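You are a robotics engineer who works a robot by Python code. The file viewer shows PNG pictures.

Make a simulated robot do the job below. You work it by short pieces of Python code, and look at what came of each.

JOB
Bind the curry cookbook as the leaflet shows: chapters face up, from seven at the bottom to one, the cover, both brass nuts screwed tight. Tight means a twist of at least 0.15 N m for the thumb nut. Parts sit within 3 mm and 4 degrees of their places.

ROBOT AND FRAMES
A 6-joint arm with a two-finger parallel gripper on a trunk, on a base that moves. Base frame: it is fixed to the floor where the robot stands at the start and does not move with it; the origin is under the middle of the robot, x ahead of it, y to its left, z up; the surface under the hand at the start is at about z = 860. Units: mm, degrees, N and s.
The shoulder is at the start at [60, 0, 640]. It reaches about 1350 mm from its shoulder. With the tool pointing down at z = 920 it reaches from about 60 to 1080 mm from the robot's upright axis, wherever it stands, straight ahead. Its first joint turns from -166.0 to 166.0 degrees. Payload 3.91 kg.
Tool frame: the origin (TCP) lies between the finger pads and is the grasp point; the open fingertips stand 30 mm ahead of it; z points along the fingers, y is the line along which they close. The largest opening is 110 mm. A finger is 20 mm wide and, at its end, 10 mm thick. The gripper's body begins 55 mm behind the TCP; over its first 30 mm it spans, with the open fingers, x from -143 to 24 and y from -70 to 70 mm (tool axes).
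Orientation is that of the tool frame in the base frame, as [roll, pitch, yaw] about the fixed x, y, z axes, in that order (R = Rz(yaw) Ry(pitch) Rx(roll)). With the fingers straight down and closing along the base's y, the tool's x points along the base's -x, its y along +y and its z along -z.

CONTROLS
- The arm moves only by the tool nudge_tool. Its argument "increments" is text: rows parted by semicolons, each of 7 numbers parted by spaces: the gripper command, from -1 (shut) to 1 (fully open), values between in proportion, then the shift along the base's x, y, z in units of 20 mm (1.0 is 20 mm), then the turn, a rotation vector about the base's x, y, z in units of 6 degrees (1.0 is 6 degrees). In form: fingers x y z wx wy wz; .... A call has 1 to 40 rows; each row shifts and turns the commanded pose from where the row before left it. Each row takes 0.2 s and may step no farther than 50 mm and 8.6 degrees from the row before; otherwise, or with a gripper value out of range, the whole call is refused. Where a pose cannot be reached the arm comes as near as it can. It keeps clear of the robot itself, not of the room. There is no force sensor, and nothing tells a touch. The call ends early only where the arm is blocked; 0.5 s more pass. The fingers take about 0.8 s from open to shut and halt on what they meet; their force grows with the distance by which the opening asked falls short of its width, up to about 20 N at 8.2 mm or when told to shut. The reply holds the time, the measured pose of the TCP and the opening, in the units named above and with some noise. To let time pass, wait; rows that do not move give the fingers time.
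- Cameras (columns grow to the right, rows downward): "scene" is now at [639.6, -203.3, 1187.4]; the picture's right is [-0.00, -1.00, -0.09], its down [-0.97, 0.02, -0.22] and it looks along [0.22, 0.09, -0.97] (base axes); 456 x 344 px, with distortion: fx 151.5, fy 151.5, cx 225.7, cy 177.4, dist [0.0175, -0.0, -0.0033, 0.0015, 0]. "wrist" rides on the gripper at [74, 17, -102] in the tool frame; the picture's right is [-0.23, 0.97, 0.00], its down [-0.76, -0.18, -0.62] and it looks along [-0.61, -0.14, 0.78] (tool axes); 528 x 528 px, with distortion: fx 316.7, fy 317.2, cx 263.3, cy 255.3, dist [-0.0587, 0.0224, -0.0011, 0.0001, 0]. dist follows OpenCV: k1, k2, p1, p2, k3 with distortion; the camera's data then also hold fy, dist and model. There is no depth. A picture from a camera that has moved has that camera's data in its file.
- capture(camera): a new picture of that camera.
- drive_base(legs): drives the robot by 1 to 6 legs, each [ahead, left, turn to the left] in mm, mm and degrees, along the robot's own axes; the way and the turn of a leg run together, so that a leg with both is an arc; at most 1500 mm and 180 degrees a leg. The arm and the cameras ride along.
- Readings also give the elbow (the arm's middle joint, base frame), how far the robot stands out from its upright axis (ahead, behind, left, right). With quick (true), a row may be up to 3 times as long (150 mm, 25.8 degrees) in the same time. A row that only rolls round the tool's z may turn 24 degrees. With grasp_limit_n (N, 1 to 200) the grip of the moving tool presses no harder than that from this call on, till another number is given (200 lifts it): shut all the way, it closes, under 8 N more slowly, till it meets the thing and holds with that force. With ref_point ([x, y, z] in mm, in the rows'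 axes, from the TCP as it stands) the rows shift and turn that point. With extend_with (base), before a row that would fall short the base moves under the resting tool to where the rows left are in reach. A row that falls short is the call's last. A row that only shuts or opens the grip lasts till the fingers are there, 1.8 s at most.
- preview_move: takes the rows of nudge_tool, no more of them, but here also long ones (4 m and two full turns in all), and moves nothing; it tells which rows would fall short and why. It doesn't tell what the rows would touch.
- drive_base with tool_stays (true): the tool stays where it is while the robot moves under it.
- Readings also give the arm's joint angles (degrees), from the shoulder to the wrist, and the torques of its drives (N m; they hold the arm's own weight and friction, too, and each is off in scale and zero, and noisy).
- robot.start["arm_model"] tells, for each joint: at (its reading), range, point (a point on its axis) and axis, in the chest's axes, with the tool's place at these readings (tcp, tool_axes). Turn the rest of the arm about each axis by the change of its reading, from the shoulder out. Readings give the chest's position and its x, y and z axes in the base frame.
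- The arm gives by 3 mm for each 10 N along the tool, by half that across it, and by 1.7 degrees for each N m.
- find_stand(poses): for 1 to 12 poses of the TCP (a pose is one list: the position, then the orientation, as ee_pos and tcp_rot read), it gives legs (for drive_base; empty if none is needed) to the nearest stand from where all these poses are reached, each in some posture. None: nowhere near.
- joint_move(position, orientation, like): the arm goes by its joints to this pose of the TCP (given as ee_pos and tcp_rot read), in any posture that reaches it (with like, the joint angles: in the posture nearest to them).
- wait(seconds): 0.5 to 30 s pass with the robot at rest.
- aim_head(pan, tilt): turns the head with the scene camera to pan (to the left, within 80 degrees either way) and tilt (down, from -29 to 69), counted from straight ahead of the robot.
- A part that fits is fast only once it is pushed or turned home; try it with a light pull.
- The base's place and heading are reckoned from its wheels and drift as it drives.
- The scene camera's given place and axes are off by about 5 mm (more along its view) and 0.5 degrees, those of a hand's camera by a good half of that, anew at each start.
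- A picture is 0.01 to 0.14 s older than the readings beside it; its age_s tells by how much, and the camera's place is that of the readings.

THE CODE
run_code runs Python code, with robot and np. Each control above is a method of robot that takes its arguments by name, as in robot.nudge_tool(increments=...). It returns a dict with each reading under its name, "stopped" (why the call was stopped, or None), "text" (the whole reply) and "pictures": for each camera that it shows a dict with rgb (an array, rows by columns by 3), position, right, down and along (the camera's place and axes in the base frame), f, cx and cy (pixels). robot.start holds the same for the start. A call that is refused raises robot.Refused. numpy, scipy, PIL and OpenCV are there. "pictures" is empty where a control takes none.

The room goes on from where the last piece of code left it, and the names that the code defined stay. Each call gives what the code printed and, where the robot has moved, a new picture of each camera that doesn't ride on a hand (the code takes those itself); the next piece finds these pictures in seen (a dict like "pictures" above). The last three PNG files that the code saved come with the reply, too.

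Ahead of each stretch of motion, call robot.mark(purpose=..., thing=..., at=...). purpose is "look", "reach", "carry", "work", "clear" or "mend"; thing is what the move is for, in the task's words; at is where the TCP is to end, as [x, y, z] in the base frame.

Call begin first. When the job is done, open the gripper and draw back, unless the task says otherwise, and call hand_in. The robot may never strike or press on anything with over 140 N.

Request:
begin()

```text
The code runs in /workdir/runs/start0.
clock: 0.0
ee_pos: [509.8, -210.8, 1141.7]
tcp_rot: [-179.9, 0.0, 180.0]
opening: 110.1
joint angles: [25.2, -8.6, 0.0, 91.2, 0.0, 97.4, -25.2]
joint torques: [0.46, -17.3, -1.57, -19.3, 0.05, -0.1, -0.1]
elbow: [21.5, 22.6, 1233.3]
robot x, y, heading: [2.6, -1.5, -0.0]
stands out: [654.0, 305.0, 305.0, 305.0]
chest position: [61.8, -1.0, 638.7]
chest axes: [[1.0, 0.0, -0.0021], [0.0, 1.0, 0.0006], [0.0021, -0.0006, 1.0]]
head pan, tilt: [5.0, -13.0]
at 0 s; pictures: scene
```

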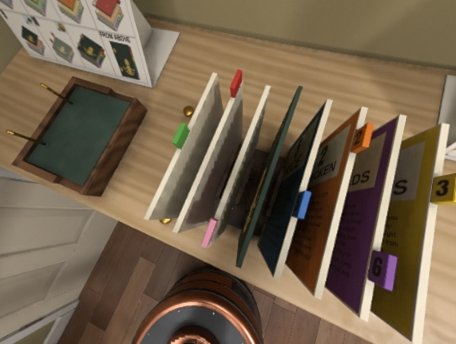

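```python
import numpy as np, cv2, os
from PIL import Image
print(os.getcwd())
print({k:v for k,v in robot.start.items() if k not in ('pictures',)})
for k,p in robot.start['pictures'].items():
    print(k,{a:b for a,b in p.items() if a!='rgb'})
s=robot.capture(camera='scene'); w=robot.capture(camera='wrist')
print(s['text']); print(w['text'])
S0=s['pictures']['scene']; W0=w['pictures']['wrist']
def sv(p,name,k=2):
    im=Image.fromarray(p['rgb'] if isinstance(p,dict) else p)
    im.resize((im.width*k,im.height*k),Image.LANCZOS).save(name)
sv(S0,'s0.png',3); sv(W0,'w0.png',2)
print({a:b for a,b in W0.items() if a!='rgb'})
```

```text
/workdir/runs/start0
{'stopped': None, 'text': 'clock: 0.0\nee_pos: [509.8, -210.8, 1141.7]\ntcp_rot: [-179.9, 0.0, 180.0]\nopening: 110.1\njoint angles: [25.2, -8.6, 0.0, 91.2, 0.0, 97.4, -25.2]\njoint torques: [0.46, -17.3, -1.57, -19.3, 0.05, -0.1, -0.1]\nelbow: [21.5, 22.6, 1233.3]\nrobot x, y, heading: [2.6, -1.5, -0.0]\nstands out: [654.0, 305.0, 305.0, 305.0]\nchest position: [61.8, -1.0, 638.7]\nchest axes: [[1.0, 0.0, -0.0021], [0.0, 1.0, 0.0006], [0.0021, -0.0006, 1.0]]\nhead pan, tilt: [5.0, -13.0]', 'clock': 0.0, 'ee_pos': [509.8, -210.8, 1141.7], 'tcp_rot': [-179.9, 0.0, 180.0], 'opening': 110.1, 'joint angles': [25.2, -8.6, 0.0, 91.2, 0.0, 97.4, -25.2], 'joint torques': [0.46, -17.3, -1.57, -19.3, 0.05, -0.1, -0.1], 'elbow': [21.5, 22.6, 1233.3], 'robot x, y, heading': [2.6, -1.5, -0.0], 'stands out': [654.0, 305.0, 305.0, 305.0], 'chest position': [61.8, -1.0, 638.7], 'chest axes': [[1.0, 0.0, -0.0021], [0.0, 1.0, 0.0006], [0.0021, -0.0006, 1.0]], 'head pan, tilt': [5.0, -13.0], 'arm_model': {'at': [25.19, -8.62, 0.0, 91.21, 0.02, 97.36, -25.19], 'range': [[-164.0, 164.0], [-84.0, 118.0], [0.0, 0.0], [2.0, 147.0], [-164.0, 164.0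], [-115.0, 115.0], [-172.0, 172.0]], 'point': [[-1.0, 0.3, -149.3], [-1.4, 0.4, 0.7], [-25.9, 11.8, 176.4], [-41.7, 19.1, 593.6], [109.9, -52.3, 662.4], [443.7, -209.3, 711.2], [443.9, -209.4, 641.2]], 'axis': [[0.0021, -0.0006, -1.0], [0.4257, 0.9049, 0.0004], [0.0, 0.0, 0.0], [0.4257, 0.9049, 0.0004], [0.897, -0.422, 0.1312], [0.4256, 0.9049, 0.0008], [0.0032, -0.0006, -1.0]], 'slides': [False, False, False, False, False, False, False], 'tcp': [444.3, -209.4, 506.2], 'tool_axes': [[-1.0, 0.0001, -0.0032], [0.0001, 1.0, -0.0006], [0.0032, -0.0006, -1.0]]}}
scene {'position': array([ 639.6, -203.3, 1187.4]), 'right': array([-2.000e-04, -9.962e-01, -8.760e-02]), 'down': array([-0.9748,  0.0197, -0.2224]), 'along': array([ 0.2233,  0.0854, -0.971 ]), 'f': 151.5, 'cx': 225.7, 'cy': 177.4, 'fy': 151.5, 'dist': array([ 0.0175, -0.    , -0.0033,  0.0015,  0.    ]), 'model': 'radial', 'age_s': 0.024}
wrist {'position': array([ 437.5, -193.3, 1246.1]), 'right': array([0.2277, 0.9737, 0.001 ]), 'down': array([ 0.7626, -0.1789,  0.6215]), 'along': array([ 0.6054, -0.1408, -0.7834]), 'f': 316.7, 'cx': 263.3, 'cy': 255.3, 'fy': 317.2, 'dist': array([-0.0587,  0.0224, -0.0011,  0.0001,  0.    ]), 'model': 'radial', 'age_s': 0.035}
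taken
taken
{'position': array([ 437.5, -193.3, 1246.1]), 'right': array([0.2277, 0.9737, 0.001 ]), 'down': array([ 0.7626, -0.1789,  0.6215]), 'along': array([ 0.6054, -0.1408, -0.7834]), 'f': 316.7, 'cx': 263.3, 'cy': 255.3, 'fy': 317.2, 'dist': array([-0.0587,  0.0224, -0.0011,  0.0001,  0.    ]), 'model': 'radial', 'age_s': 0.035}
at 0 s; pictures: s0.png, w0.png
```

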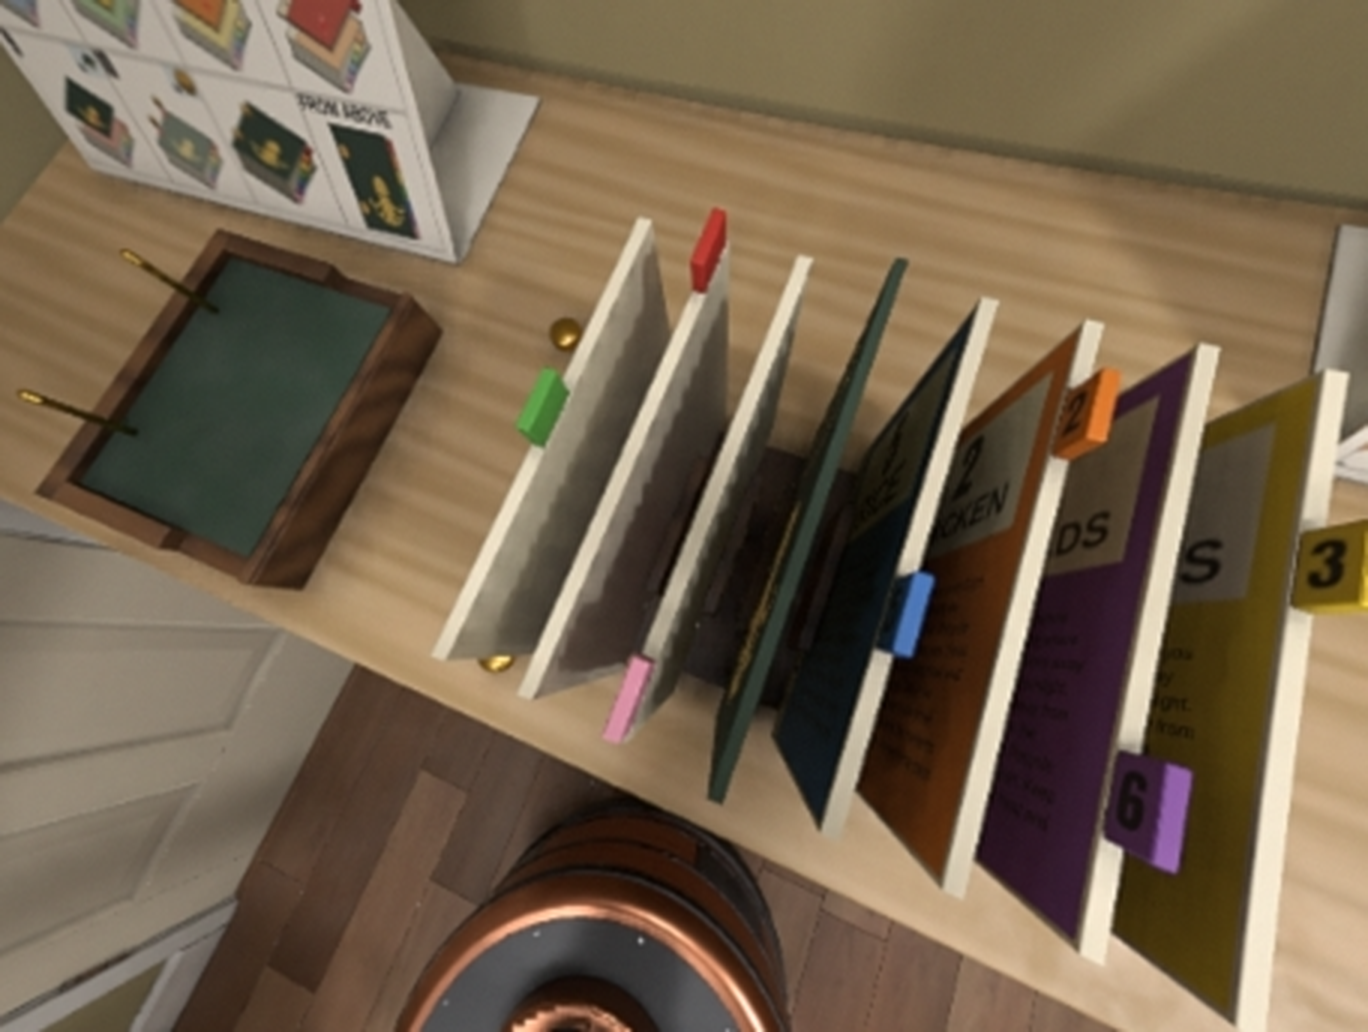

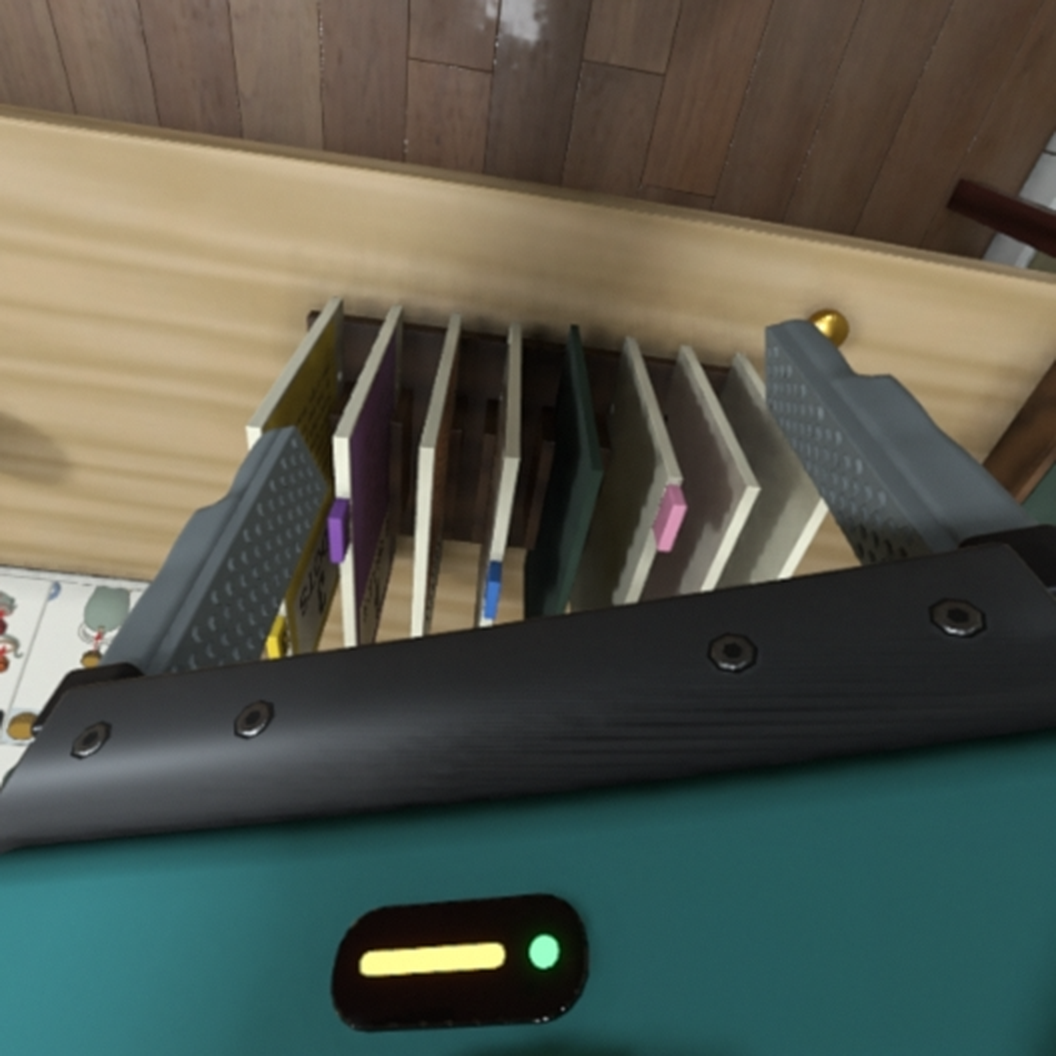

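```python
from scipy.spatial.transform import Rotation as Rot
def Kof(p): return np.array([[p['f'],0,p['cx']],[0,p['fy'],p['cy']],[0,0,1.]])
def Rof(p): return np.array([p['right'],p['down'],p['along']])
def ray(p,uv):
    uv=np.array(uv,float).reshape(-1,1,2)
    n=cv2.undistortPointsIter(uv,Kof(p),np.array(p['dist'],float),None,None,(3,50,1e-9)).reshape(-1,2)
    d=np.c_[n,np.ones(len(n))]@Rof(p)
    return d/np.linalg.norm(d,axis=1,keepdims=True)
def onz(p,uv,z):
    d=ray(p,uv); t=(z-p['position'][2])/d[:,2]
    return p['position']+d*t[:,None]
def proj(p,X):
    X=np.array(X,float).reshape(-1,3)
    c=(X-p['position'])@Rof(p).T
    uv,_=cv2.projectPoints(c,np.zeros(3),np.zeros(3),Kof(p),np.array(p['dist'],float))
    return uv.reshape(-1,2)
def tri(obs):
    A=np.zeros((3,3));b=np.zeros(3)
    for p,uv in obs:
        d=ray(p,uv)[0];M=np.eye(3)-np.outer(d,d);A+=M;b+=M@p['position']
    X=np.linalg.solve(A,b)
    return X,[np.round(proj(p,X)[0]-np.array(uv),1) for p,uv in obs]
np.set_printoptions(precision=2,suppress=True,linewidth=150)
def u3(x,y,k=3): return [(x+0.5)/k-0.5,(y+0.5)/k-0.5]
for n,uv,z in [('leaflet br',(457,262),860),('leaflet bl',(90,168),860),('binder c1',(305,588),860),('binder c2',(441,330),860),('nut1',(565,333),870),('nut2',(497,660),870),('table edge',(0,497),860),('table edge',(1080,1025),860),('wall',(440,45),860),('wall',(1368,205),860),('leaf2',(1340,226),860)]:
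    print(n,onz(S0,u3(*uv),z))
robot.mark(purpose='look',thing='leaflet',at=[509.8,-210.8,1141.7])
r=robot.aim_head(pan=45,tilt=-25)
print(r['text'])
S1=robot.capture(camera='scene')['pictures']['scene']
print({a:b for a,b in S1.items() if a!='rgb'})
sv(S1,'s1.png',3)
```

```text
leaflet br [[966.11  23.65 860.  ]]
leaflet bl [[1099.52  419.25  860.  ]]
binder c1 [[676.62 114.52 860.  ]]
binder c2 [[898.22  31.01 860.  ]]
nut1 [[881.38 -82.83 870.  ]]
nut2 [[624.01 -48.21 870.  ]]
table edge [[755.07 399.72 860.  ]]
table edge [[ 433.   -394.38  860.  ]]
wall [[1222.32   67.17  860.  ]]
wall [[ 945.4  -674.02  860.  ]]
leaf2 [[ 930.26 -653.37  860.  ]]
clock: 1.5
ee_pos: [510.0, -210.4, 1141.5]
tcp_rot: [180.0, 0.0, 180.0]
opening: 110.1
joint angles: [25.1, -8.6, 0.0, 91.2, 0.0, 97.4, -25.1]
joint torques: [0.68, -17.52, -1.34, -19.55, 0.11, 0.0, 0.05]
elbow: [21.5, 22.6, 1233.3]
robot x, y, heading: [2.6, -1.5, -0.0]
stands out: [669.0, 305.0, 305.0, 305.0]
chest position: [61.8, -1.0, 638.7]
chest axes: [[1.0, 0.0, -0.0021], [0.0, 1.0, 0.0006], [0.0021, -0.0006, 1.0]]
head pan, tilt: [45.0, -24.9]
{'position': array([ 656.5, -157.8, 1219.8]), 'right': array([-0.  , -0.71, -0.71]), 'down': array([-0.91,  0.3 , -0.3 ]), 'along': array([ 0.42,  0.64, -0.64]), 'f': 151.5, 'cx': 225.7, 'cy': 177.4, 'fy': 151.5, 'dist': array([ 0.02, -0.  , -0.  ,  0.  ,  0.  ]), 'model': 'radial', 'age_s': 0.025}
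at 1 s; pictures: scene, s1.png
```

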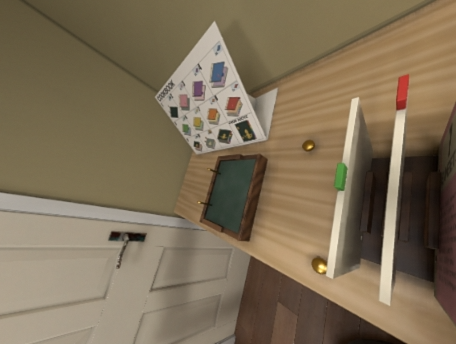

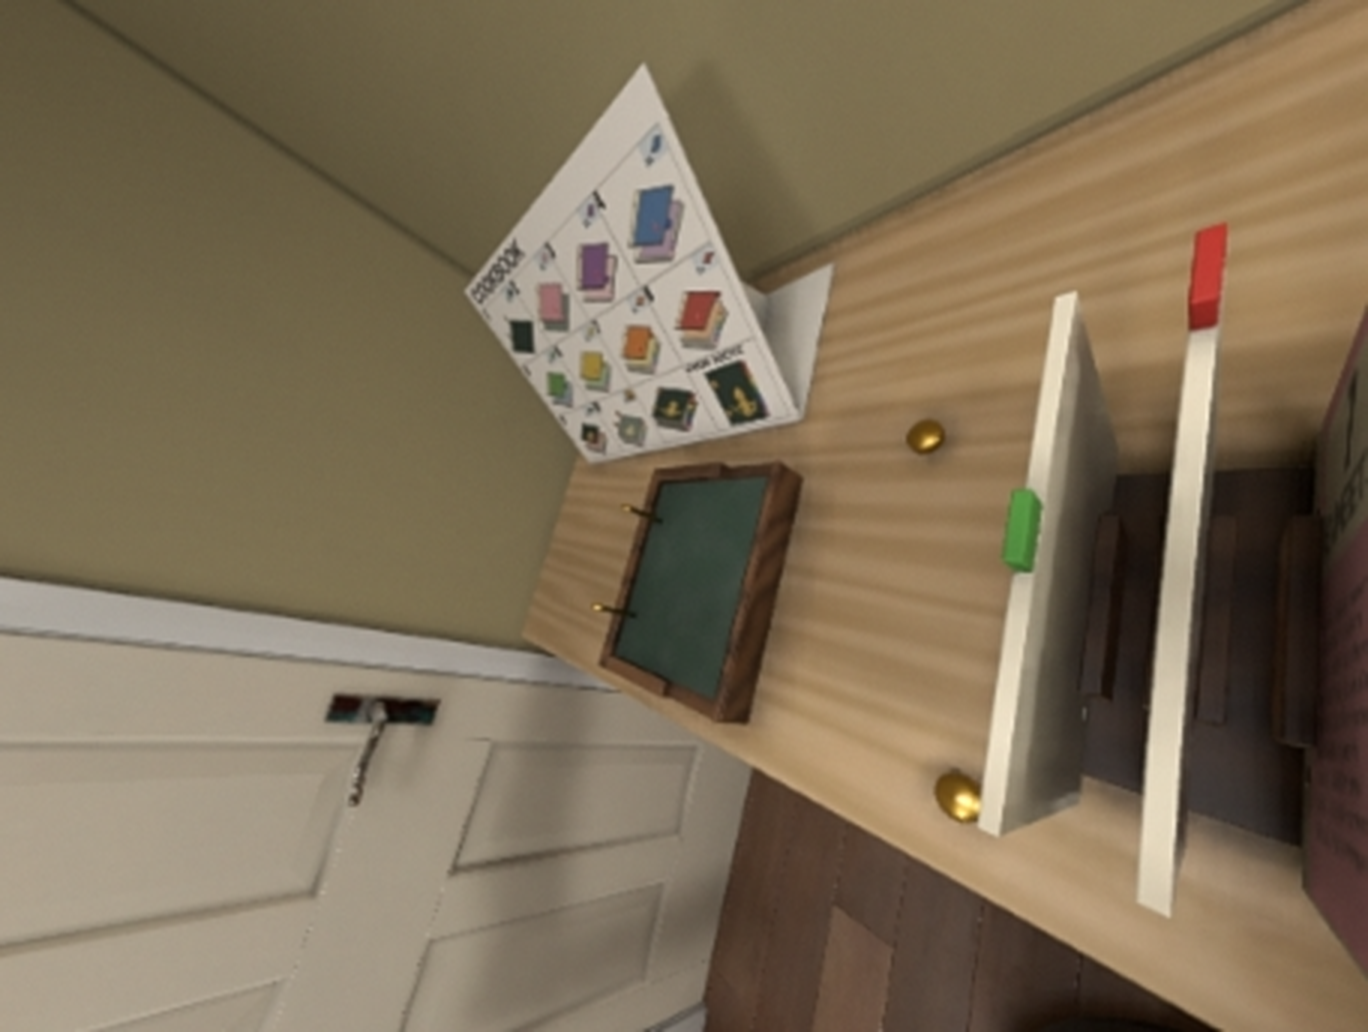

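```python
def crop(p,x0,y0,x1,y1,k,name,grid=10,pts=None,gamma=1.0):
    a=p['rgb'] if isinstance(p,dict) else p
    a=a[y0:y1,x0:x1]
    if gamma!=1: a=(255*(a/255.)**gamma).astype(np.uint8)
    im=cv2.resize(a,None,fx=k,fy=k,interpolation=cv2.INTER_CUBIC)
    im=np.ascontiguousarray(im)
    if grid:
        for x in range((x0+grid-1)//grid*grid,x1,grid):
            X=int((x-x0+.5)*k); cv2.line(im,(X,0),(X,8),(255,255,0),1)
            if x%(2*grid)==0: cv2.putText(im,str(x),(X-12,22),0,0.45,(255,255,0),1)
        for y in range((y0+grid-1)//grid*grid,y1,grid):
            Y=int((y-y0+.5)*k); cv2.line(im,(0,Y),(8,Y),(255,255,0),1)
            if y%(2*grid)==0: cv2.putText(im,str(y),(10,Y+4),0,0.45,(255,255,0),1)
    if pts is not None:
        for u,v in pts:
            cv2.drawMarker(im,(int(round((u-x0+.5)*k-.5)),int(round((v-y0+.5)*k-.5))),(255,0,255),cv2.MARKER_CROSS,9,1)
    Image.fromarray(im).save(name)
crop(S0,0,60,160,210,7,'a.png')
crop(S1,180,140,290,250,9,'b.png')
# leaflet rectified
src=np.float32([u3(465,292),u3(644,64),u3(803,418),u3(589,462)])
H=cv2.getPerspectiveTransform(src,np.float32([[0,0],[1200,0],[1200,900],[0,900]]))
Image.fromarray(cv2.warpPerspective(S1['rgb'],H,(1200,900),flags=cv2.INTER_CUBIC)).save('c.png')
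```

```text
at 1 s; pictures: a.png, b.png, c.png
```

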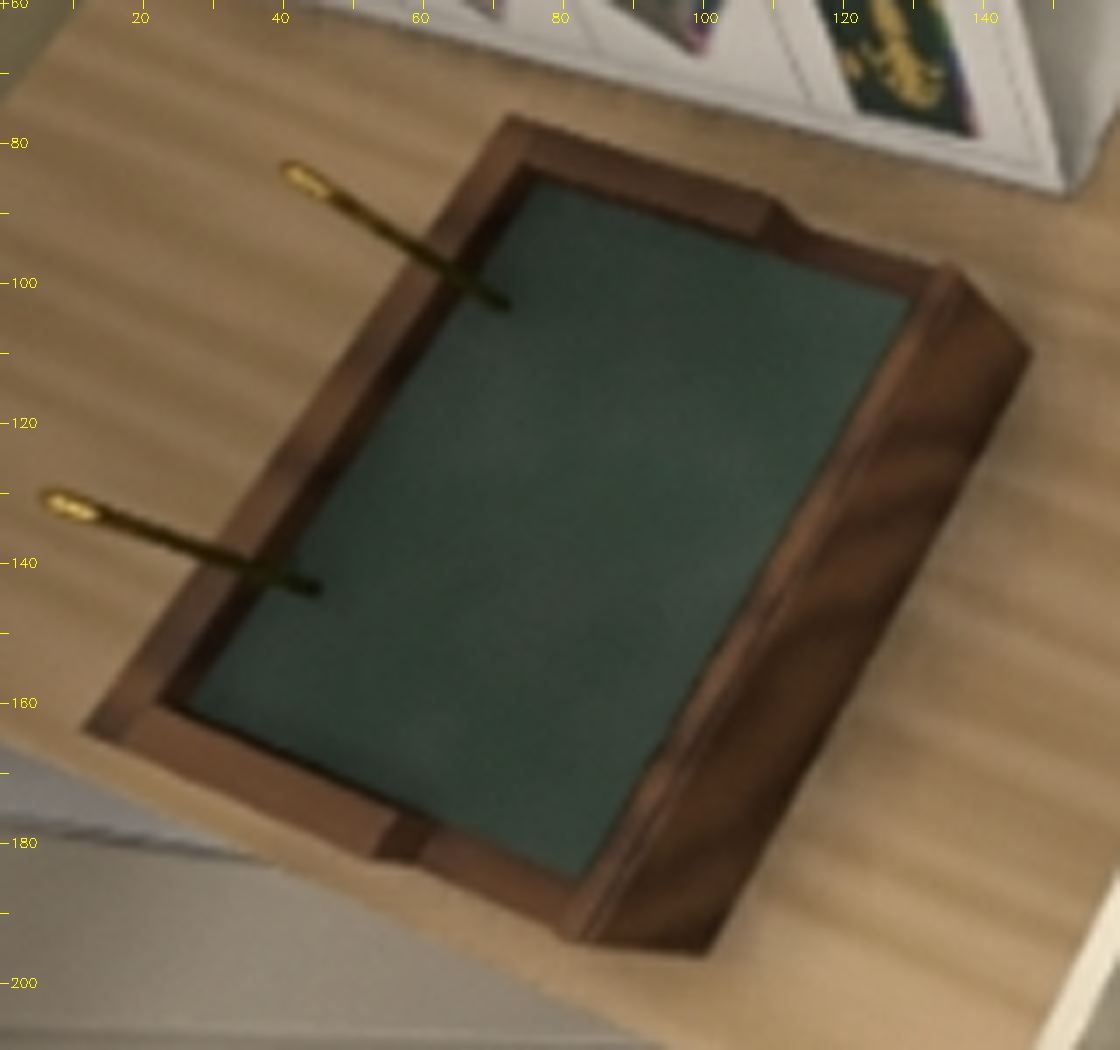

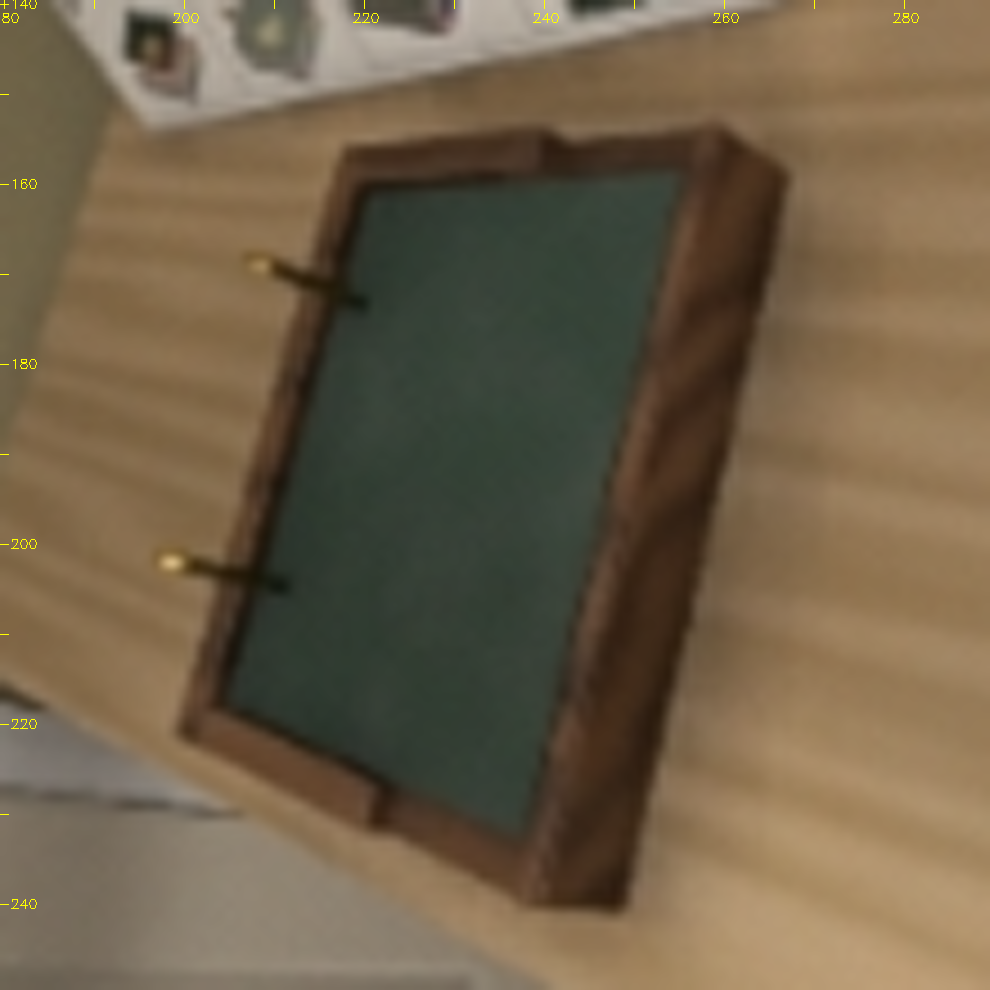

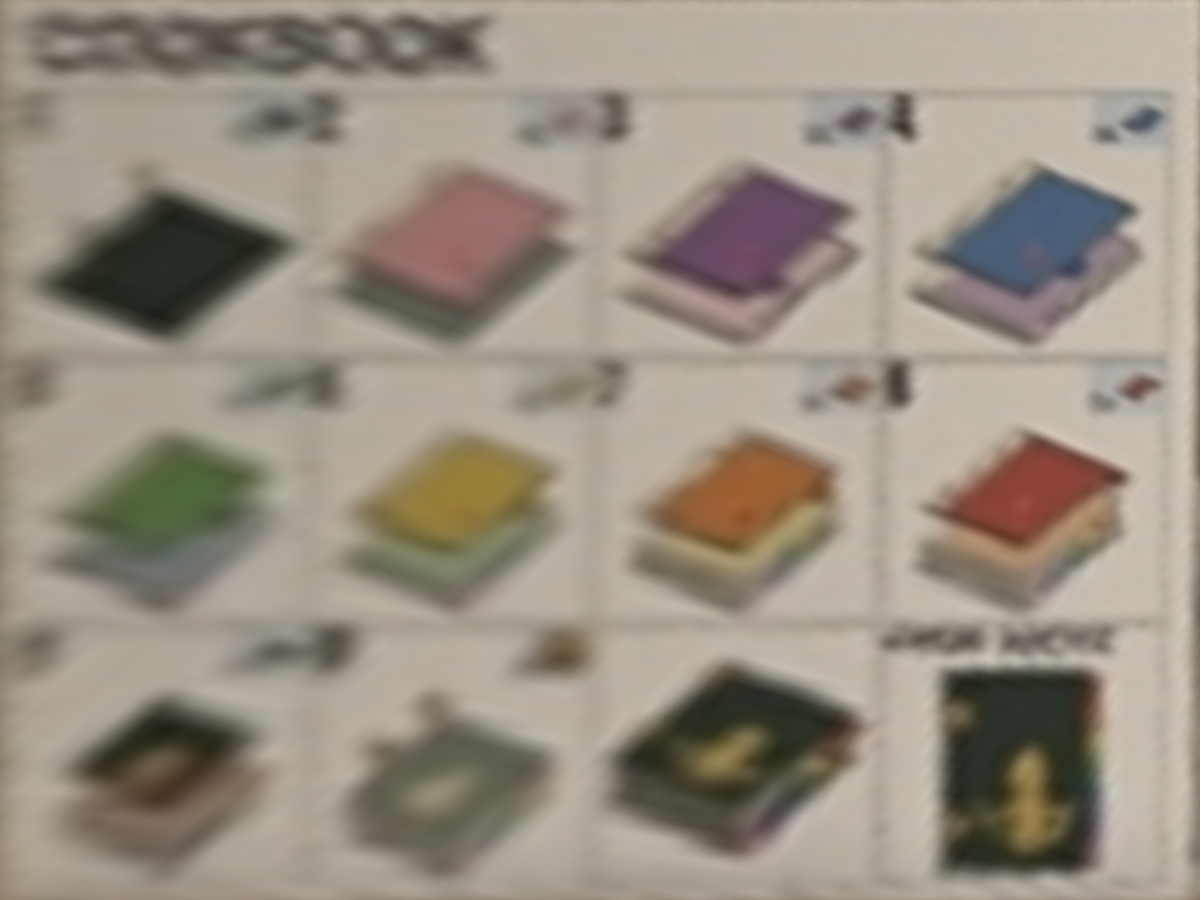

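```python
def c7(x,y): return [(x+.5)/7-.5,(y+.5)/7-.5+60]
def c9(x,y): return [(x+.5)/9-.5+180,(y+.5)/9-.5+140]
def u2(x,y): return u3(x,y,2)
pairs={'postF tip':(c7(283,170),c9(247,260)),'postF base':(c7(508,305),c9(365,303)),'postN tip':(c7(42,498),c9(157,560)),'postN base':(c7(320,590),c9(288,587)),
'cover FR':(c7(913,300),c9(686,170)),'cover NR':(c7(578,880),c9(524,838)),'cover FL':(c7(537,182),c9(367,192)),'cover NL':(c7(183,708),c9(228,706)),
'rim FL':(c7(510,115),c9(343,148)),'rim NL':(c7(82,730),c9(178,733)),'top FR':(c7(955,263),c9(718,124)),'top NR':(c7(575,940),c9(527,905)),'bot FR':(c7(1033,352),c9(790,177)),'bot NR':(c7(708,955),c9(627,910))}
for n,(a,b) in pairs.items():
    print(n,*tri([(S0,a),(S1,b)]))
print('green far',*tri([(S0,u3(645,220)),(S1,u3(1066,294))]))
print('green near',*tri([(S0,u3(441,657)),(S1,u3(990,833))]))
print('red near',*tri([(S0,u3(527,696)),(S1,u3(1154,911)),(W0,u2(751,488))]))
print('nut near',*tri([(S0,u3(497,655)),(S1,u3(961,797)),(W0,u2(829,328))]))
print('nut far',*tri([(S0,u3(565,333)),(S1,u3(925,436))]))
for n,a,b in [('cover',(716,800),(594,470)),('blue',(830,836),(511,458)),('orange',(954,893),(426,448)),('purple',(1092,960),(342,437))]:
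    print(n,*tri([(S0,u3(*a)),(W0,u2(*b))]))
print('red tab',*tri([(S0,u3(719,211)),(S1,u3(1212,226))]))
print('leaflet br',*tri([(S0,u3(457,262)),(S1,u3(803,418))]))
print('leaflet bl',*tri([(S0,u3(90,168)),(S1,u3(589,462))]))
```

```text
postF tip [886.19 185.94 960.57] [array([-0.2,  0.4]), array([ 0.1, -0.3])]
postF base [888.68 184.92 904.35] [array([-0.2,  0.4]), array([ 0.1, -0.3])]
postN tip [785.55 226.79 960.64] [array([-0.5,  0.5]), array([ 0.1, -0.4])]
postN base [784.02 218.22 909.27] [array([-0.4,  0.5]), array([ 0.1, -0.4])]
cover FR [875.82  33.45 913.57] [array([-0.1,  0.1]), array([ 0. , -0.1])]
cover NR [690.28 103.53 916.7 ] [array([-0.2,  0.3]), array([ 0.1, -0.3])]
cover FL [937.48 185.03 904.21] [array([-0.1,  0.3]), array([ 0. , -0.2])]
cover NL [743.2  239.99 916.93] [array([-0.4,  0.4]), array([ 0.1, -0.3])]
rim FL [960.72 195.01 908.59] [array([-0.2,  0.3]), array([ 0. , -0.2])]
rim NL [736.18 265.95 919.35] [array([-0.3,  0.3]), array([ 0.1, -0.2])]
top FR [884.75  18.84 916.74] [array([-0.2,  0.5]), array([ 0.1, -0.4])]
top NR [674.08 110.4  908.21] [array([-0.4,  0.5]), array([ 0.1, -0.4])]
bot FR [886.97  21.46 872.05] [array([-0.2,  0.4]), array([ 0.1, -0.4])]
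bot NR [673.16  99.7  876.99] [array([-0.2,  0.4]), array([ 0.1, -0.3])]
green far [ 812.73 -175.17 1028.46] [array([ 0. , -0.1]), array([-0.1,  0.1])]
green near [ 632.11 -106.22 1030.83] [array([-0.4,  0.7]), array([ 0. , -0.9])]
red near [ 618.36 -136.18 1025.19] [array([0.1, 1.2]), array([-2.9, -1.8]), array([-1.3,  0.5])]
nut near [627.27 -49.22 873.8 ] [array([-0.3,  0.1]), array([-1.9, -0. ]), array([-3.1,  0.5])]
nut far [869.85 -88.3  884.73] [array([-0.1,  0.1]), array([ 0. , -0.1])]
cover [ 589.99 -200.72 1029.55] [array([-0.5, -0. ]), array([-0.6,  0.1])]
blue [ 579.61 -234.64 1024.81] [array([-1.6, -0.1]), array([-1.6,  0.5])]
orange [ 566.64 -268.01 1025.57] [array([-2.5, -0.3]), array([-2.1,  1. ])]
purple [ 553.45 -300.11 1026.74] [array([-4.1, -0.8]), array([-2.8,  1.7])]
red tab [ 796.99 -206.34 1044.39] [array([ 0.2, -0.4]), array([-0.3,  0.6])]
leaflet br [944.58   8.64 881.63] [array([-0., -0.]), array([-0.,  0.])]
leaflet bl [1105.67  428.28  855.26] [array([-0.1,  0.1]), array([ 0. , -0.1])]
at 1 s; pictures: none, as the robot has not moved
```

```python
from scipy.optimize import least_squares
def model(q):
    c=q[:3]; R=Rot.from_euler('xyz',q[3:6],degrees=True).as_matrix()
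    L,Wd,ps,pe,ph,bl,bo,zt=q[6:14]
    P={'cover FR':[L/2,0,0],'cover NR':[-L/2,0,0],'cover FL':[L/2,Wd,0],'cover NL':[-L/2,Wd,0],
       'postF base':[ps/2,pe,0],'postN base':[-ps/2,pe,0],'postF tip':[ps/2,pe,ph],'postN tip':[-ps/2,pe,ph],
       'top FR':[bl/2,-bo,zt],'top NR':[-bl/2,-bo,zt]}
    X={k:c+R@np.array(v) for k,v in P.items()}
    yaw=np.radians(q[5]); u=np.array([np.cos(yaw),np.sin(yaw),0]); v=np.array([-u[1],u[0],0])
    b=np.array([c[0],c[1],860])-v*q[14]
    X['bot FR']=b+u*bl/2; X['bot NR']=b-u*bl/2
    return X
def res(q):
    X=model(q); r=[]
    for k,x in X.items():
        w=0.3 if k=='cover NL' else 1
        r+=list(w*(proj(S0,x)[0]-pairs[k][0]))+list(w*(proj(S1,x)[0]-pairs[k][1]))
    return r
f=least_squares(res,[783,68,910,0,0,-21,200,150,110,135,55,230,10,-4,10])
print(f.x, np.std(f.fun))
for k,x in model(f.x).items(): print(k,x)
```

```text
[785.52  73.13 910.08  -1.97   0.08 -21.25 202.03 159.05 108.98 140.38  55.49 236.72   3.14  -4.74   1.4 ] 0.38266037285609567
cover FR [879.67  36.53 909.94]
cover NR [691.38 109.74 910.23]
cover FL [937.26 184.68 904.47]
cover NL [748.97 257.89 904.76]
postF base [887.14 184.15 905.18]
postN base [785.57 223.64 905.33]
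postF tip [887.91 185.9  960.64]
postN tip [786.34 225.39 960.8 ]
top FR [894.63  27.17 905.28]
top NR [674.01 112.95 905.62]
bot FR [895.33  28.93 860.  ]
bot NR [674.7  114.71 860.  ]
at 1 s; pictures: none, as the robot has not moved
```

```python
AM=robot.start['arm_model']; CH=np.array(robot.start['chest position']); CA=np.array(robot.start['chest axes']).T
idx=[0,1,3,4,5,6]
q0=np.array(AM['at'])[idx]; PT=np.array(AM['point'])[idx]; AX=np.array(AM['axis'])[idx]; AX=AX/np.linalg.norm(AX,axis=1,keepdims=True); RG=np.array(AM['range'])[idx]
TA=Rot.from_matrix(np.array(AM['tool_axes']).T).as_matrix()
def fk(q,all=False):
    R=np.eye(3);t=np.zeros(3);pts=[]
    for i in range(6):
        pts.append(CH+CA@(R@PT[i]+t))
        Ri=Rot.from_rotvec(AX[i]*np.radians(q[i]-q0[i])).as_matrix()
        t=R@(PT[i]-Ri@PT[i])+t; R=R@Ri
    p=CH+CA@(R@np.array(AM['tcp'])+t); Rt=CA@R@TA
    return (p,Rt,pts) if all else (p,Rt)
def ik(p,R,qi):
    def r(q):
        a,b=fk(q); return np.r_[(a-p)/100,Rot.from_matrix(b@R.T).as_rotvec()]
    s=least_squares(r,qi,method='lm',x_scale=50); return s.x,np.abs(s.fun).max()
print(fk(q0))
th=np.radians(-21.2); U=np.array([np.cos(th),np.sin(th),0]); V=np.array([-U[1],U[0],0]); Z=np.array([0,0,1.])
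TF=np.c_[U,V,Z]
def B(u,v,z): return TF@np.array([u,v,z],float)
def T(p): return np.array(p)@TF
def Rg(al,roll=0):
    a=np.radians(al); z=np.array([np.cos(a),0,-np.sin(a)]); y=np.array([0,1.,0]); x=np.cross(y,z)
    return TF@Rot.from_euler('x',roll,degrees=True).as_matrix()@np.c_[x,y,z]
for n,x in [('green',(632,-106,1028)),('red',(618.4,-136.2,1025)),('cover',(590,-200.7,1029)),('purple',(553.5,-300,1027)),('nutN',(625,-48.5,872)),('nutF',(880,-84,872)),('NR',(691.4,109.7,910)),('postN',(786,225,960)),('postF',(888,186,960)),('edge',(755,400,860)),('edge',(433,-394,860)),('leaf',(966,24,860)),('leaf',(1100,419,860)),('tcp',(510,-210,1141))]: print(n,T(x))
for al in (0,15,30,45,60):
    print('alpha',al)
    q=q0.copy()
    for nm,p,R in [('pre',B(560,60,1130),Rg((90+al)/2)),('pre',B(560,60,1070),Rg(al)),('grasp',B(640,60,1005),Rg(al)),('graspY',B(640,-115,1005),Rg(al)),('lift',B(640,60,1190),Rg(al)),('half',B(630,250,1150),Rg(al,45)),('over',B(625,370,1010),Rg(al,85)),('down',B(625,370,935),Rg(al,85))]:
        q,e=ik(p,R,q); print('  ',nm,q.round(0),round(e,4),T(fk(q,True)[2][2]).round(0))
```

```text
(array([ 507.16, -210.7 , 1143.84]), array([[-1.,  0.,  0.],
       [ 0.,  1., -0.],
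       [-0., -0., -1.]]))
green [ 627.56  129.72 1028.  ]
red [ 625.8    96.65 1025.  ]
cover [ 622.65   26.24 1029.  ]
purple [ 624.53  -79.54 1027.  ]
nutN [600.24 180.8  872.  ]
nutF [850.82 239.91 872.  ]
NR [604.94 352.3  910.  ]
postN [651.44 494.01 960.  ]
postF [760.64 494.53 960.  ]
edge [559.25 645.96 860.  ]
edge [ 546.18 -210.75  860.  ]
leaf [891.95 371.71 860.  ]
leaf [874.04 788.43 860.  ]
tcp [ 551.43  -11.36 1141.  ]
alpha 0
   pre [ 15. -22. 110.  -6.  48.   8.] 0.0 [-126.    1. 1205.]
   pre [ 14. -28. 135.  24. -18. -23.] 0.0 [-178.   -9. 1185.]
   grasp [ 15. -17. 135.  12. -29. -11.] 0.0 [ -67.    9. 1221.]
   graspY [ 41. -14. 133. -37. -34.  32.] 0.0 [ -38.   55. 1225.]
   lift [ 15. -21. 118.  41.  -9. -40.] 0.0 [-111.    4. 1210.]
   half [-11. -15. 118.  71. -34. -22.] 0.0 [ -37.  -37. 1224.]
   over [-23.  -4. 123.  63. -51.  34.] 0.0 [  58.   23. 1234.]
   down [-23.  -0. 128.  58. -55.  43.] 0.0 [  87.   50. 1232.]
alpha 15
   pre [ 15. -20. 107.  -4.  56.   7.] 0.0 [-105.    5. 1211.]
   pre [ 14. -28. 129. -61.   8.  63.] 0.0 [-179.   -9. 1184.]
   grasp [  15.  -18.  130. -140.    9.  142.] 0.0 [ -81.    7. 1218.]
   graspY [  41.  -16.  128. -252.   20.  246.] 0.0 [ -52.   60. 1223.]
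   lift [  15.  -20.  112. -203.  -15.  203.] 0.0 [-104.    5. 1212.]
   half [  -6.  -17.  115. -261.  -16.  309.] 0.0 [ -57.  -36. 1220.]
   over [ -17.   -7.  126. -316.  -35.  407.] 0.0 [  33.    3. 1233.]
   down [ -17.   -3.  131. -323.  -42.  417.] 0.0 [  65.   28. 1234.]
alpha 30
   pre [ 16. -18. 103.  -3.  65.   6.] 0.0 [ -82.    8. 1218.]
   pre [ 14. -26. 123. -15.  24.  17.] 0.0 [-163.   -5. 1192.]
   grasp [ 16. -17. 124. -19.  14.  22.] 0.0 [ -73.    9. 1220.]
   graspY [ 40. -15. 122.  49.  21. -57.] 0.0 [ -46.   56. 1224.]
   lift [ 16. -18. 105.  -9.  33.  10.] 0.0 [ -79.    8. 1218.]
   half [ -0. -16. 111.   2.  16.  47.] 0.0 [ -58.  -24. 1221.]
   over [-11.  -9. 126.   6. -25.  81.] 0.0 [  20.   -2. 1232.]
   down [-11.  -5. 132.   4. -34.  82.] 0.0 [  53.   19. 1234.]
alpha 45
   pre [ 16. -15. 100.  -2.  73.   5.] 0.0 [ -57.   11. 1223.]
   pre [ 15. -23. 117.  -7.  42.   9.] 0.0 [-131.    1. 1203.]
   grasp [ 16. -15. 117.  -7.  33.   9.] 0.0 [ -47.   12. 1225.]
   graspY [ 38. -13. 116.  21.  35. -30.] 0.0 [ -24.   46. 1228.]
   lift [ 16. -14.  97.  -5.  52.   6.] 0.0 [ -41.   13. 1226.]
   half [  5. -14. 106.  31.  33.  19.] 0.0 [ -41.   -8. 1225.]
   over [ -5.  -8. 125. 139.  30. -58.] 0.0 [  23.    5. 1233.]
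   down [ -5.  -4. 131. 147.  37. -68.] 0.0 [  58.   22. 1234.]
alpha 60
   pre [ 16. -13.  97.  -1.  81.   5.] 0.0 [ -31.   14. 1227.]
   pre [ 16. -19. 110.  -3.  59.   6.] 0.0 [ -88.    7. 1216.]
   grasp [ 17. -11. 111.  -3.  50.   6.] 0.0 [  -8.   16. 1230.]
   graspY [ 37.  -9. 109.  10.  51. -20.] 0.0 [  11.   34. 1232.]
   lift [17. -9. 90. -2. 70.  5.] 0.0 [   7.   17. 1232.]
   half [  9. -11. 101.  39.  52.  11.] 0.0 [  -7.    7. 1230.]
   over [  1.  -6. 123. 114.  44. -38.] 0.0 [  46.   17. 1234.]
   down [  1.  -2. 128. 121.  48. -49.] 0.0 [  81.   30. 1233.]
at 1 s; pictures: none, as the robot has not moved
```

```python
crop(S1,320,130,456,310,6,'a.png',gamma=0.6)
crop(W0,140,135,420,340,4,'b.png',gamma=0.6)
crop(S0,170,120,310,260,7,'c.png',gamma=0.6)
```

```text
at 1 s; pictures: a.png, b.png, c.png
```

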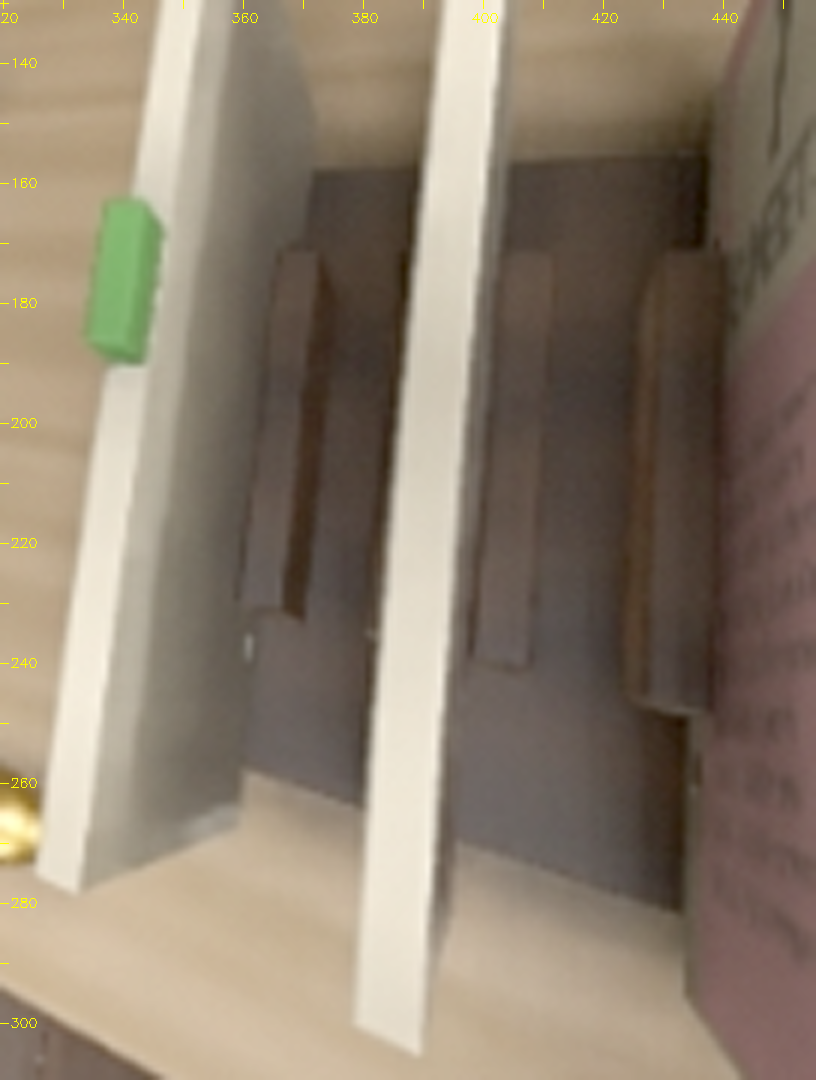

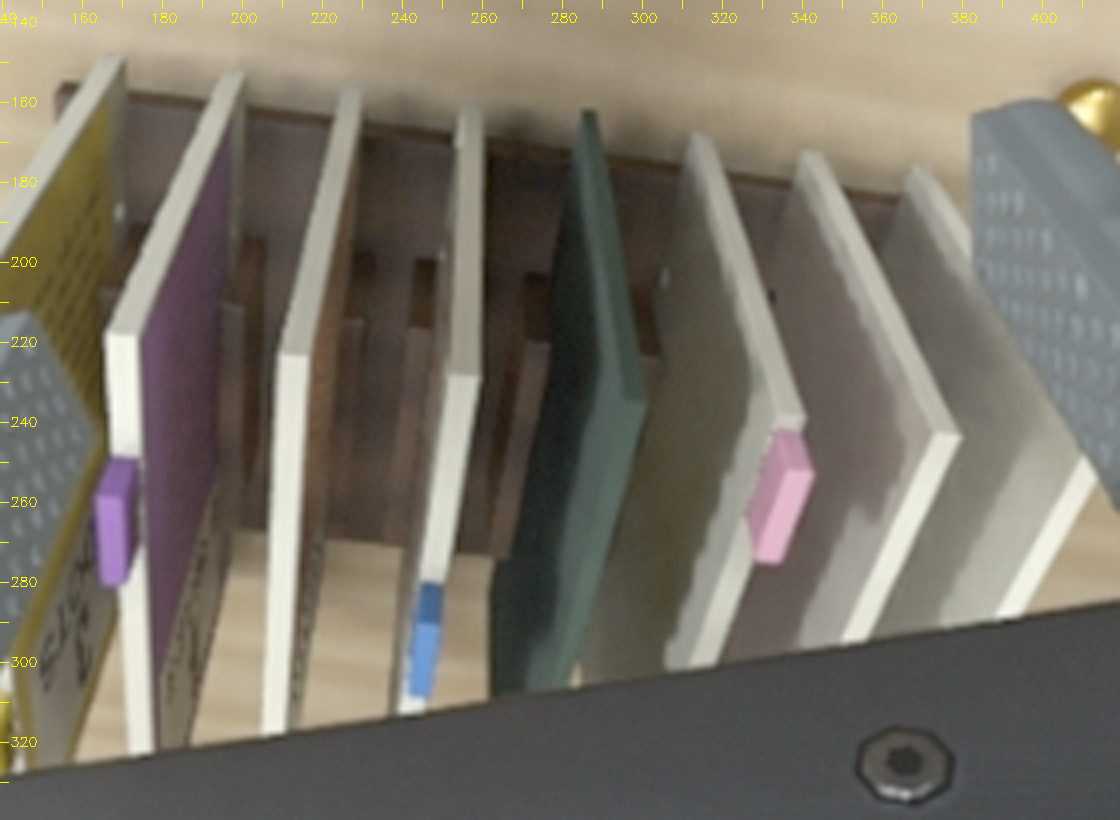

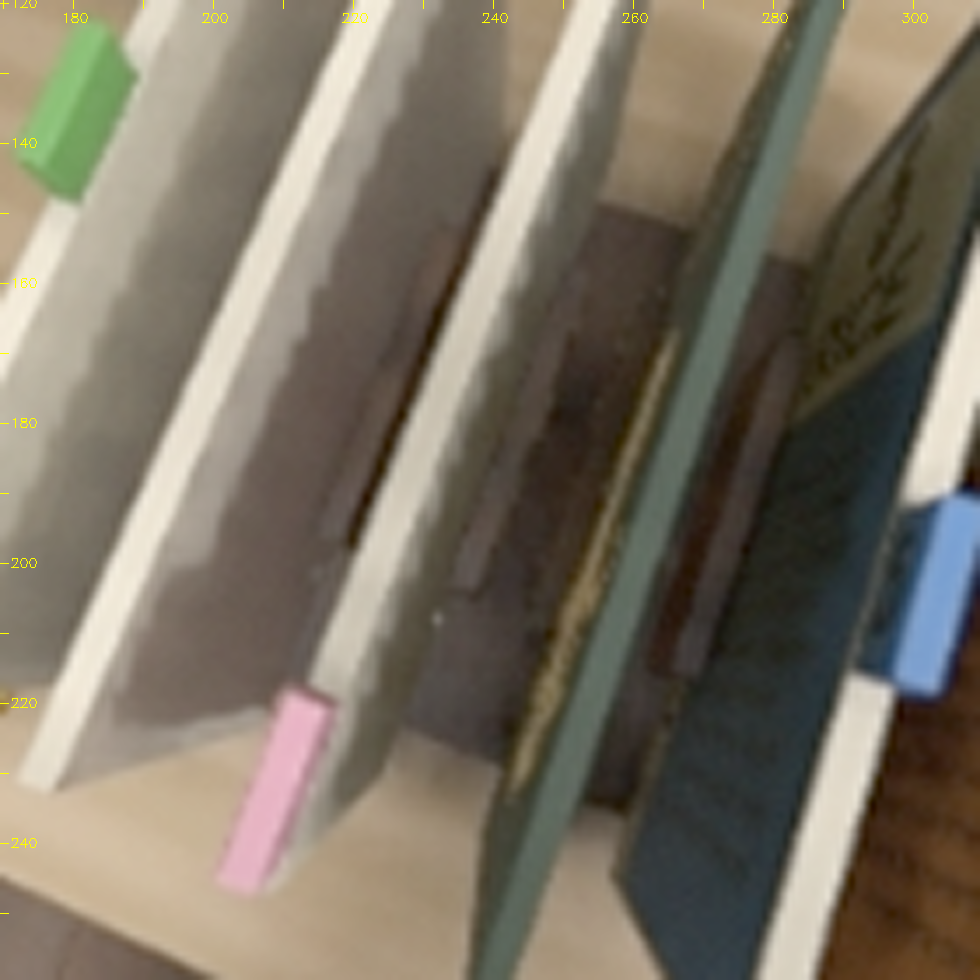

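```python
from scipy.spatial.transform import Slerp
def RR(r): return Rot.from_euler('xyz',r['tcp_rot'],degrees=True).as_matrix()
CMD={'p':np.array([509.9,-210.6,1141.6]),'R':Rot.from_euler('xyz',[180,0,180],degrees=True).as_matrix(),'o':110.}
LAST={'r':r}
def plan(wps,v=40,w=7.5,acc=2.0,blend=40):
    """wps: list of (p,R,opening[,speed factor]); gives the poses of the rows, corners rounded"""
    P=[CMD['p']]+[np.array(x[0],float) for x in wps]; Rs=[CMD['R']]+[x[1] for x in wps]; O=[CMD['o']]+[x[2] for x in wps]
    SF=[1]+[(x[3] if len(x)>3 else 1) for x in wps]
    dur=[max(np.linalg.norm(P[i+1]-P[i])/v,np.degrees(Rot.from_matrix(Rs[i+1]@Rs[i].T).magnitude())/w,1e-3)/SF[i+1] for i in range(len(wps))]
    tk=np.r_[0,np.cumsum(dur)]; Tt=tk[-1]
    sl=Slerp(tk,Rot.from_matrix(np.array(Rs)))
    dt=0.02; n=int(np.ceil(Tt/dt))+1; t=np.linspace(0,Tt,n)
    X=np.c_[np.array([np.interp(t,tk,np.array(P)[:,j]) for j in range(3)]).T,np.interp(t,tk,O)]
    Q=sl(t).as_quat()
    for i in range(1,n):
        if Q[i]@Q[i-1]<0: Q[i]*=-1
    X=np.c_[X,Q]
    m=max(1,int(acc/dt)); Xp=np.r_[np.repeat(X[:1],m,0),X,np.repeat(X[-1:],m,0)]
    Xs=np.array([np.convolve(Xp[:,j],np.ones(m+1)/(m+1),'valid') for j in range(8)]).T
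    N=int(np.ceil(Tt+acc)); ii=np.round(np.linspace(0,len(Xs)-1,N+1)).astype(int)[1:]
    return [(Xs[i,:3],Rot.from_quat(Xs[i,4:]).as_matrix(),Xs[i,3]) for i in ii]
def rows_of(poses):
    p,R=CMD['p'],CMD['R']; out=[]
    for a,b,o in poses:
        d=(a-p)/20; wv=np.degrees(Rot.from_matrix(b@R.T).as_rotvec())/6
        out.append('%.4f %.4f %.4f %.4f %.5f %.5f %.5f'%(np.clip(o/55-1,-1,1),*d,*wv)); p,R=a,b
    return out
def qnow(): return np.array(LAST['r']['joint angles'])[idx]
def check(poses,show=True):
    q=qnow(); Qs=[q]
    for a,b,o in poses:
        q,e=ik(a,b,q); Qs.append(q)
    Qs=np.array(Qs)
    if show: print('rows',len(poses),'qmin',Qs.min(0).round(0),'qmax',Qs.max(0).round(0),'max step',np.abs(np.diff(Qs,axis=0)).max(0).round(0))
    return Qs
def report(r):
    LAST['r']=r
    e=T(np.array(r['ee_pos'])-CMD['p']); er=T(np.degrees(Rot.from_matrix(RR(r)@CMD['R'].T).as_rotvec()))
    print('t',r['clock'],'stopped',r['stopped'],'tcp(uvz)',T(r['ee_pos']).round(1),'err',e.round(1),er.round(2),'open',r['opening'],'q',r['joint angles'],'tq',r['joint torques'])
def run(poses,**kw):
    for i in range(0,len(poses),40):
        ps=poses[i:i+40]
        r=robot.nudge_tool(increments='; '.join(rows_of(ps)),**kw)
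        CMD['p'],CMD['R'],CMD['o']=ps[-1]
        report(r)
        if r['stopped']: print(r['text']); break
    return r
PICS={}
def cap(name,cam,n=6):
    ps=[robot.capture(camera=cam)['pictures'][cam] for i in range(n)]
    p=dict(ps[-1]); p['img']=np.mean([x['rgb'].astype(np.float32) for x in ps],0); p['rgb']=p['img'].round().astype(np.uint8)
    p['position']=np.mean([x['position'] for x in ps],0)
    Rm=Rot.from_matrix(np.array([Rof(x) for x in ps])).mean().as_matrix(); p['right'],p['down'],p['along']=Rm
    p['sd']=np.std([x['position'] for x in ps],0)
    p['cam']=cam; p['read']={k:v for k,v in LAST['r'].items() if k not in('pictures','text')}; p['cmd']=dict(CMD)
    PICS[name]=p; return p
for nm,p,c,rd in [('S0',S0,'scene',robot.start),('W0',W0,'wrist',robot.start),('S1',S1,'scene',r)]:
    p['cam']=c; p['img']=p['rgb'].astype(np.float32); p['read']={k:v for k,v in rd.items() if k not in('pictures','text')}; p['cmd']=dict(CMD); PICS[nm]=p
cap('W0b','wrist'); cap('S1b','scene'); print(PICS['W0b']['sd'],PICS['S1b']['sd'],PICS['W0b']['position'],PICS['S1b']['position'])
L1=B(590,285,1000)
ps=plan([(B(575,235,1130),Rot.from_euler('z',-16,degrees=True).as_matrix()@CMD['R'],40),(L1,Rg(90),24)],acc=2.5)
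check(ps); print(np.array([T(x[0]) for x in ps]))
print(robot.preview_move(increments='; '.join(rows_of(ps)))['text'])
```

```text
[0. 0. 0.] [0. 0. 0.] [ 437.8 -193.  1246. ] [ 656.5 -157.8 1219.8]
rows 13 qmin [ -5.  -9.  88.  -0.  82. -25.] qmax [25.  0. 98.  0. 97. 26.] max step [4. 1. 3. 0. 4. 7.]
[[ 552.23   -4.84 1141.27]
 [ 554.22   16.21 1140.28]
 [ 557.47   50.44 1138.67]
 [ 561.02   87.79 1136.91]
 [ 564.57  125.15 1135.16]
 [ 568.12  162.5  1133.41]
 [ 571.68  199.14 1130.67]
 [ 575.38  228.46 1117.8 ]
 [ 579.27  248.85 1092.59]
 [ 583.28  262.61 1058.22]
 [ 586.97  274.89 1026.28]
 [ 589.23  282.45 1006.64]
 [ 590.    285.   1000.  ]]
every row is in reach
at 1 s; pictures: scene
```

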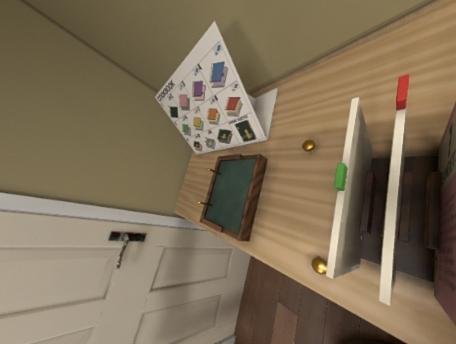

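```python
robot.mark(purpose='look',thing='holes of the chapters and the posts',at=L1.round(0).tolist())
run(ps)
A=cap('L1s','scene'); Bw=cap('L1w','wrist')
print(T(A['position']),T(Bw['position']))
sv(A,'a.png',3); sv(Bw,'b.png',2)
```

```text
t 5.2 stopped None tcp(uvz) [ 588.2  284.9 1001.5] err [-1.8 -0.1  1.5] [0.2 0.3 0.1] open 24.1 q [-5.1, -0.5, 0.0, 97.7, 0.2, 82.7, 26.1] tq [0.27, -26.41, -1.73, -20.34, 0.0, 0.0, 0.03]
[ 734.89  337.49 1080.1 ] [ 514.7   302.61 1107.1 ]
at 5 s; pictures: scene, a.png, b.png
```

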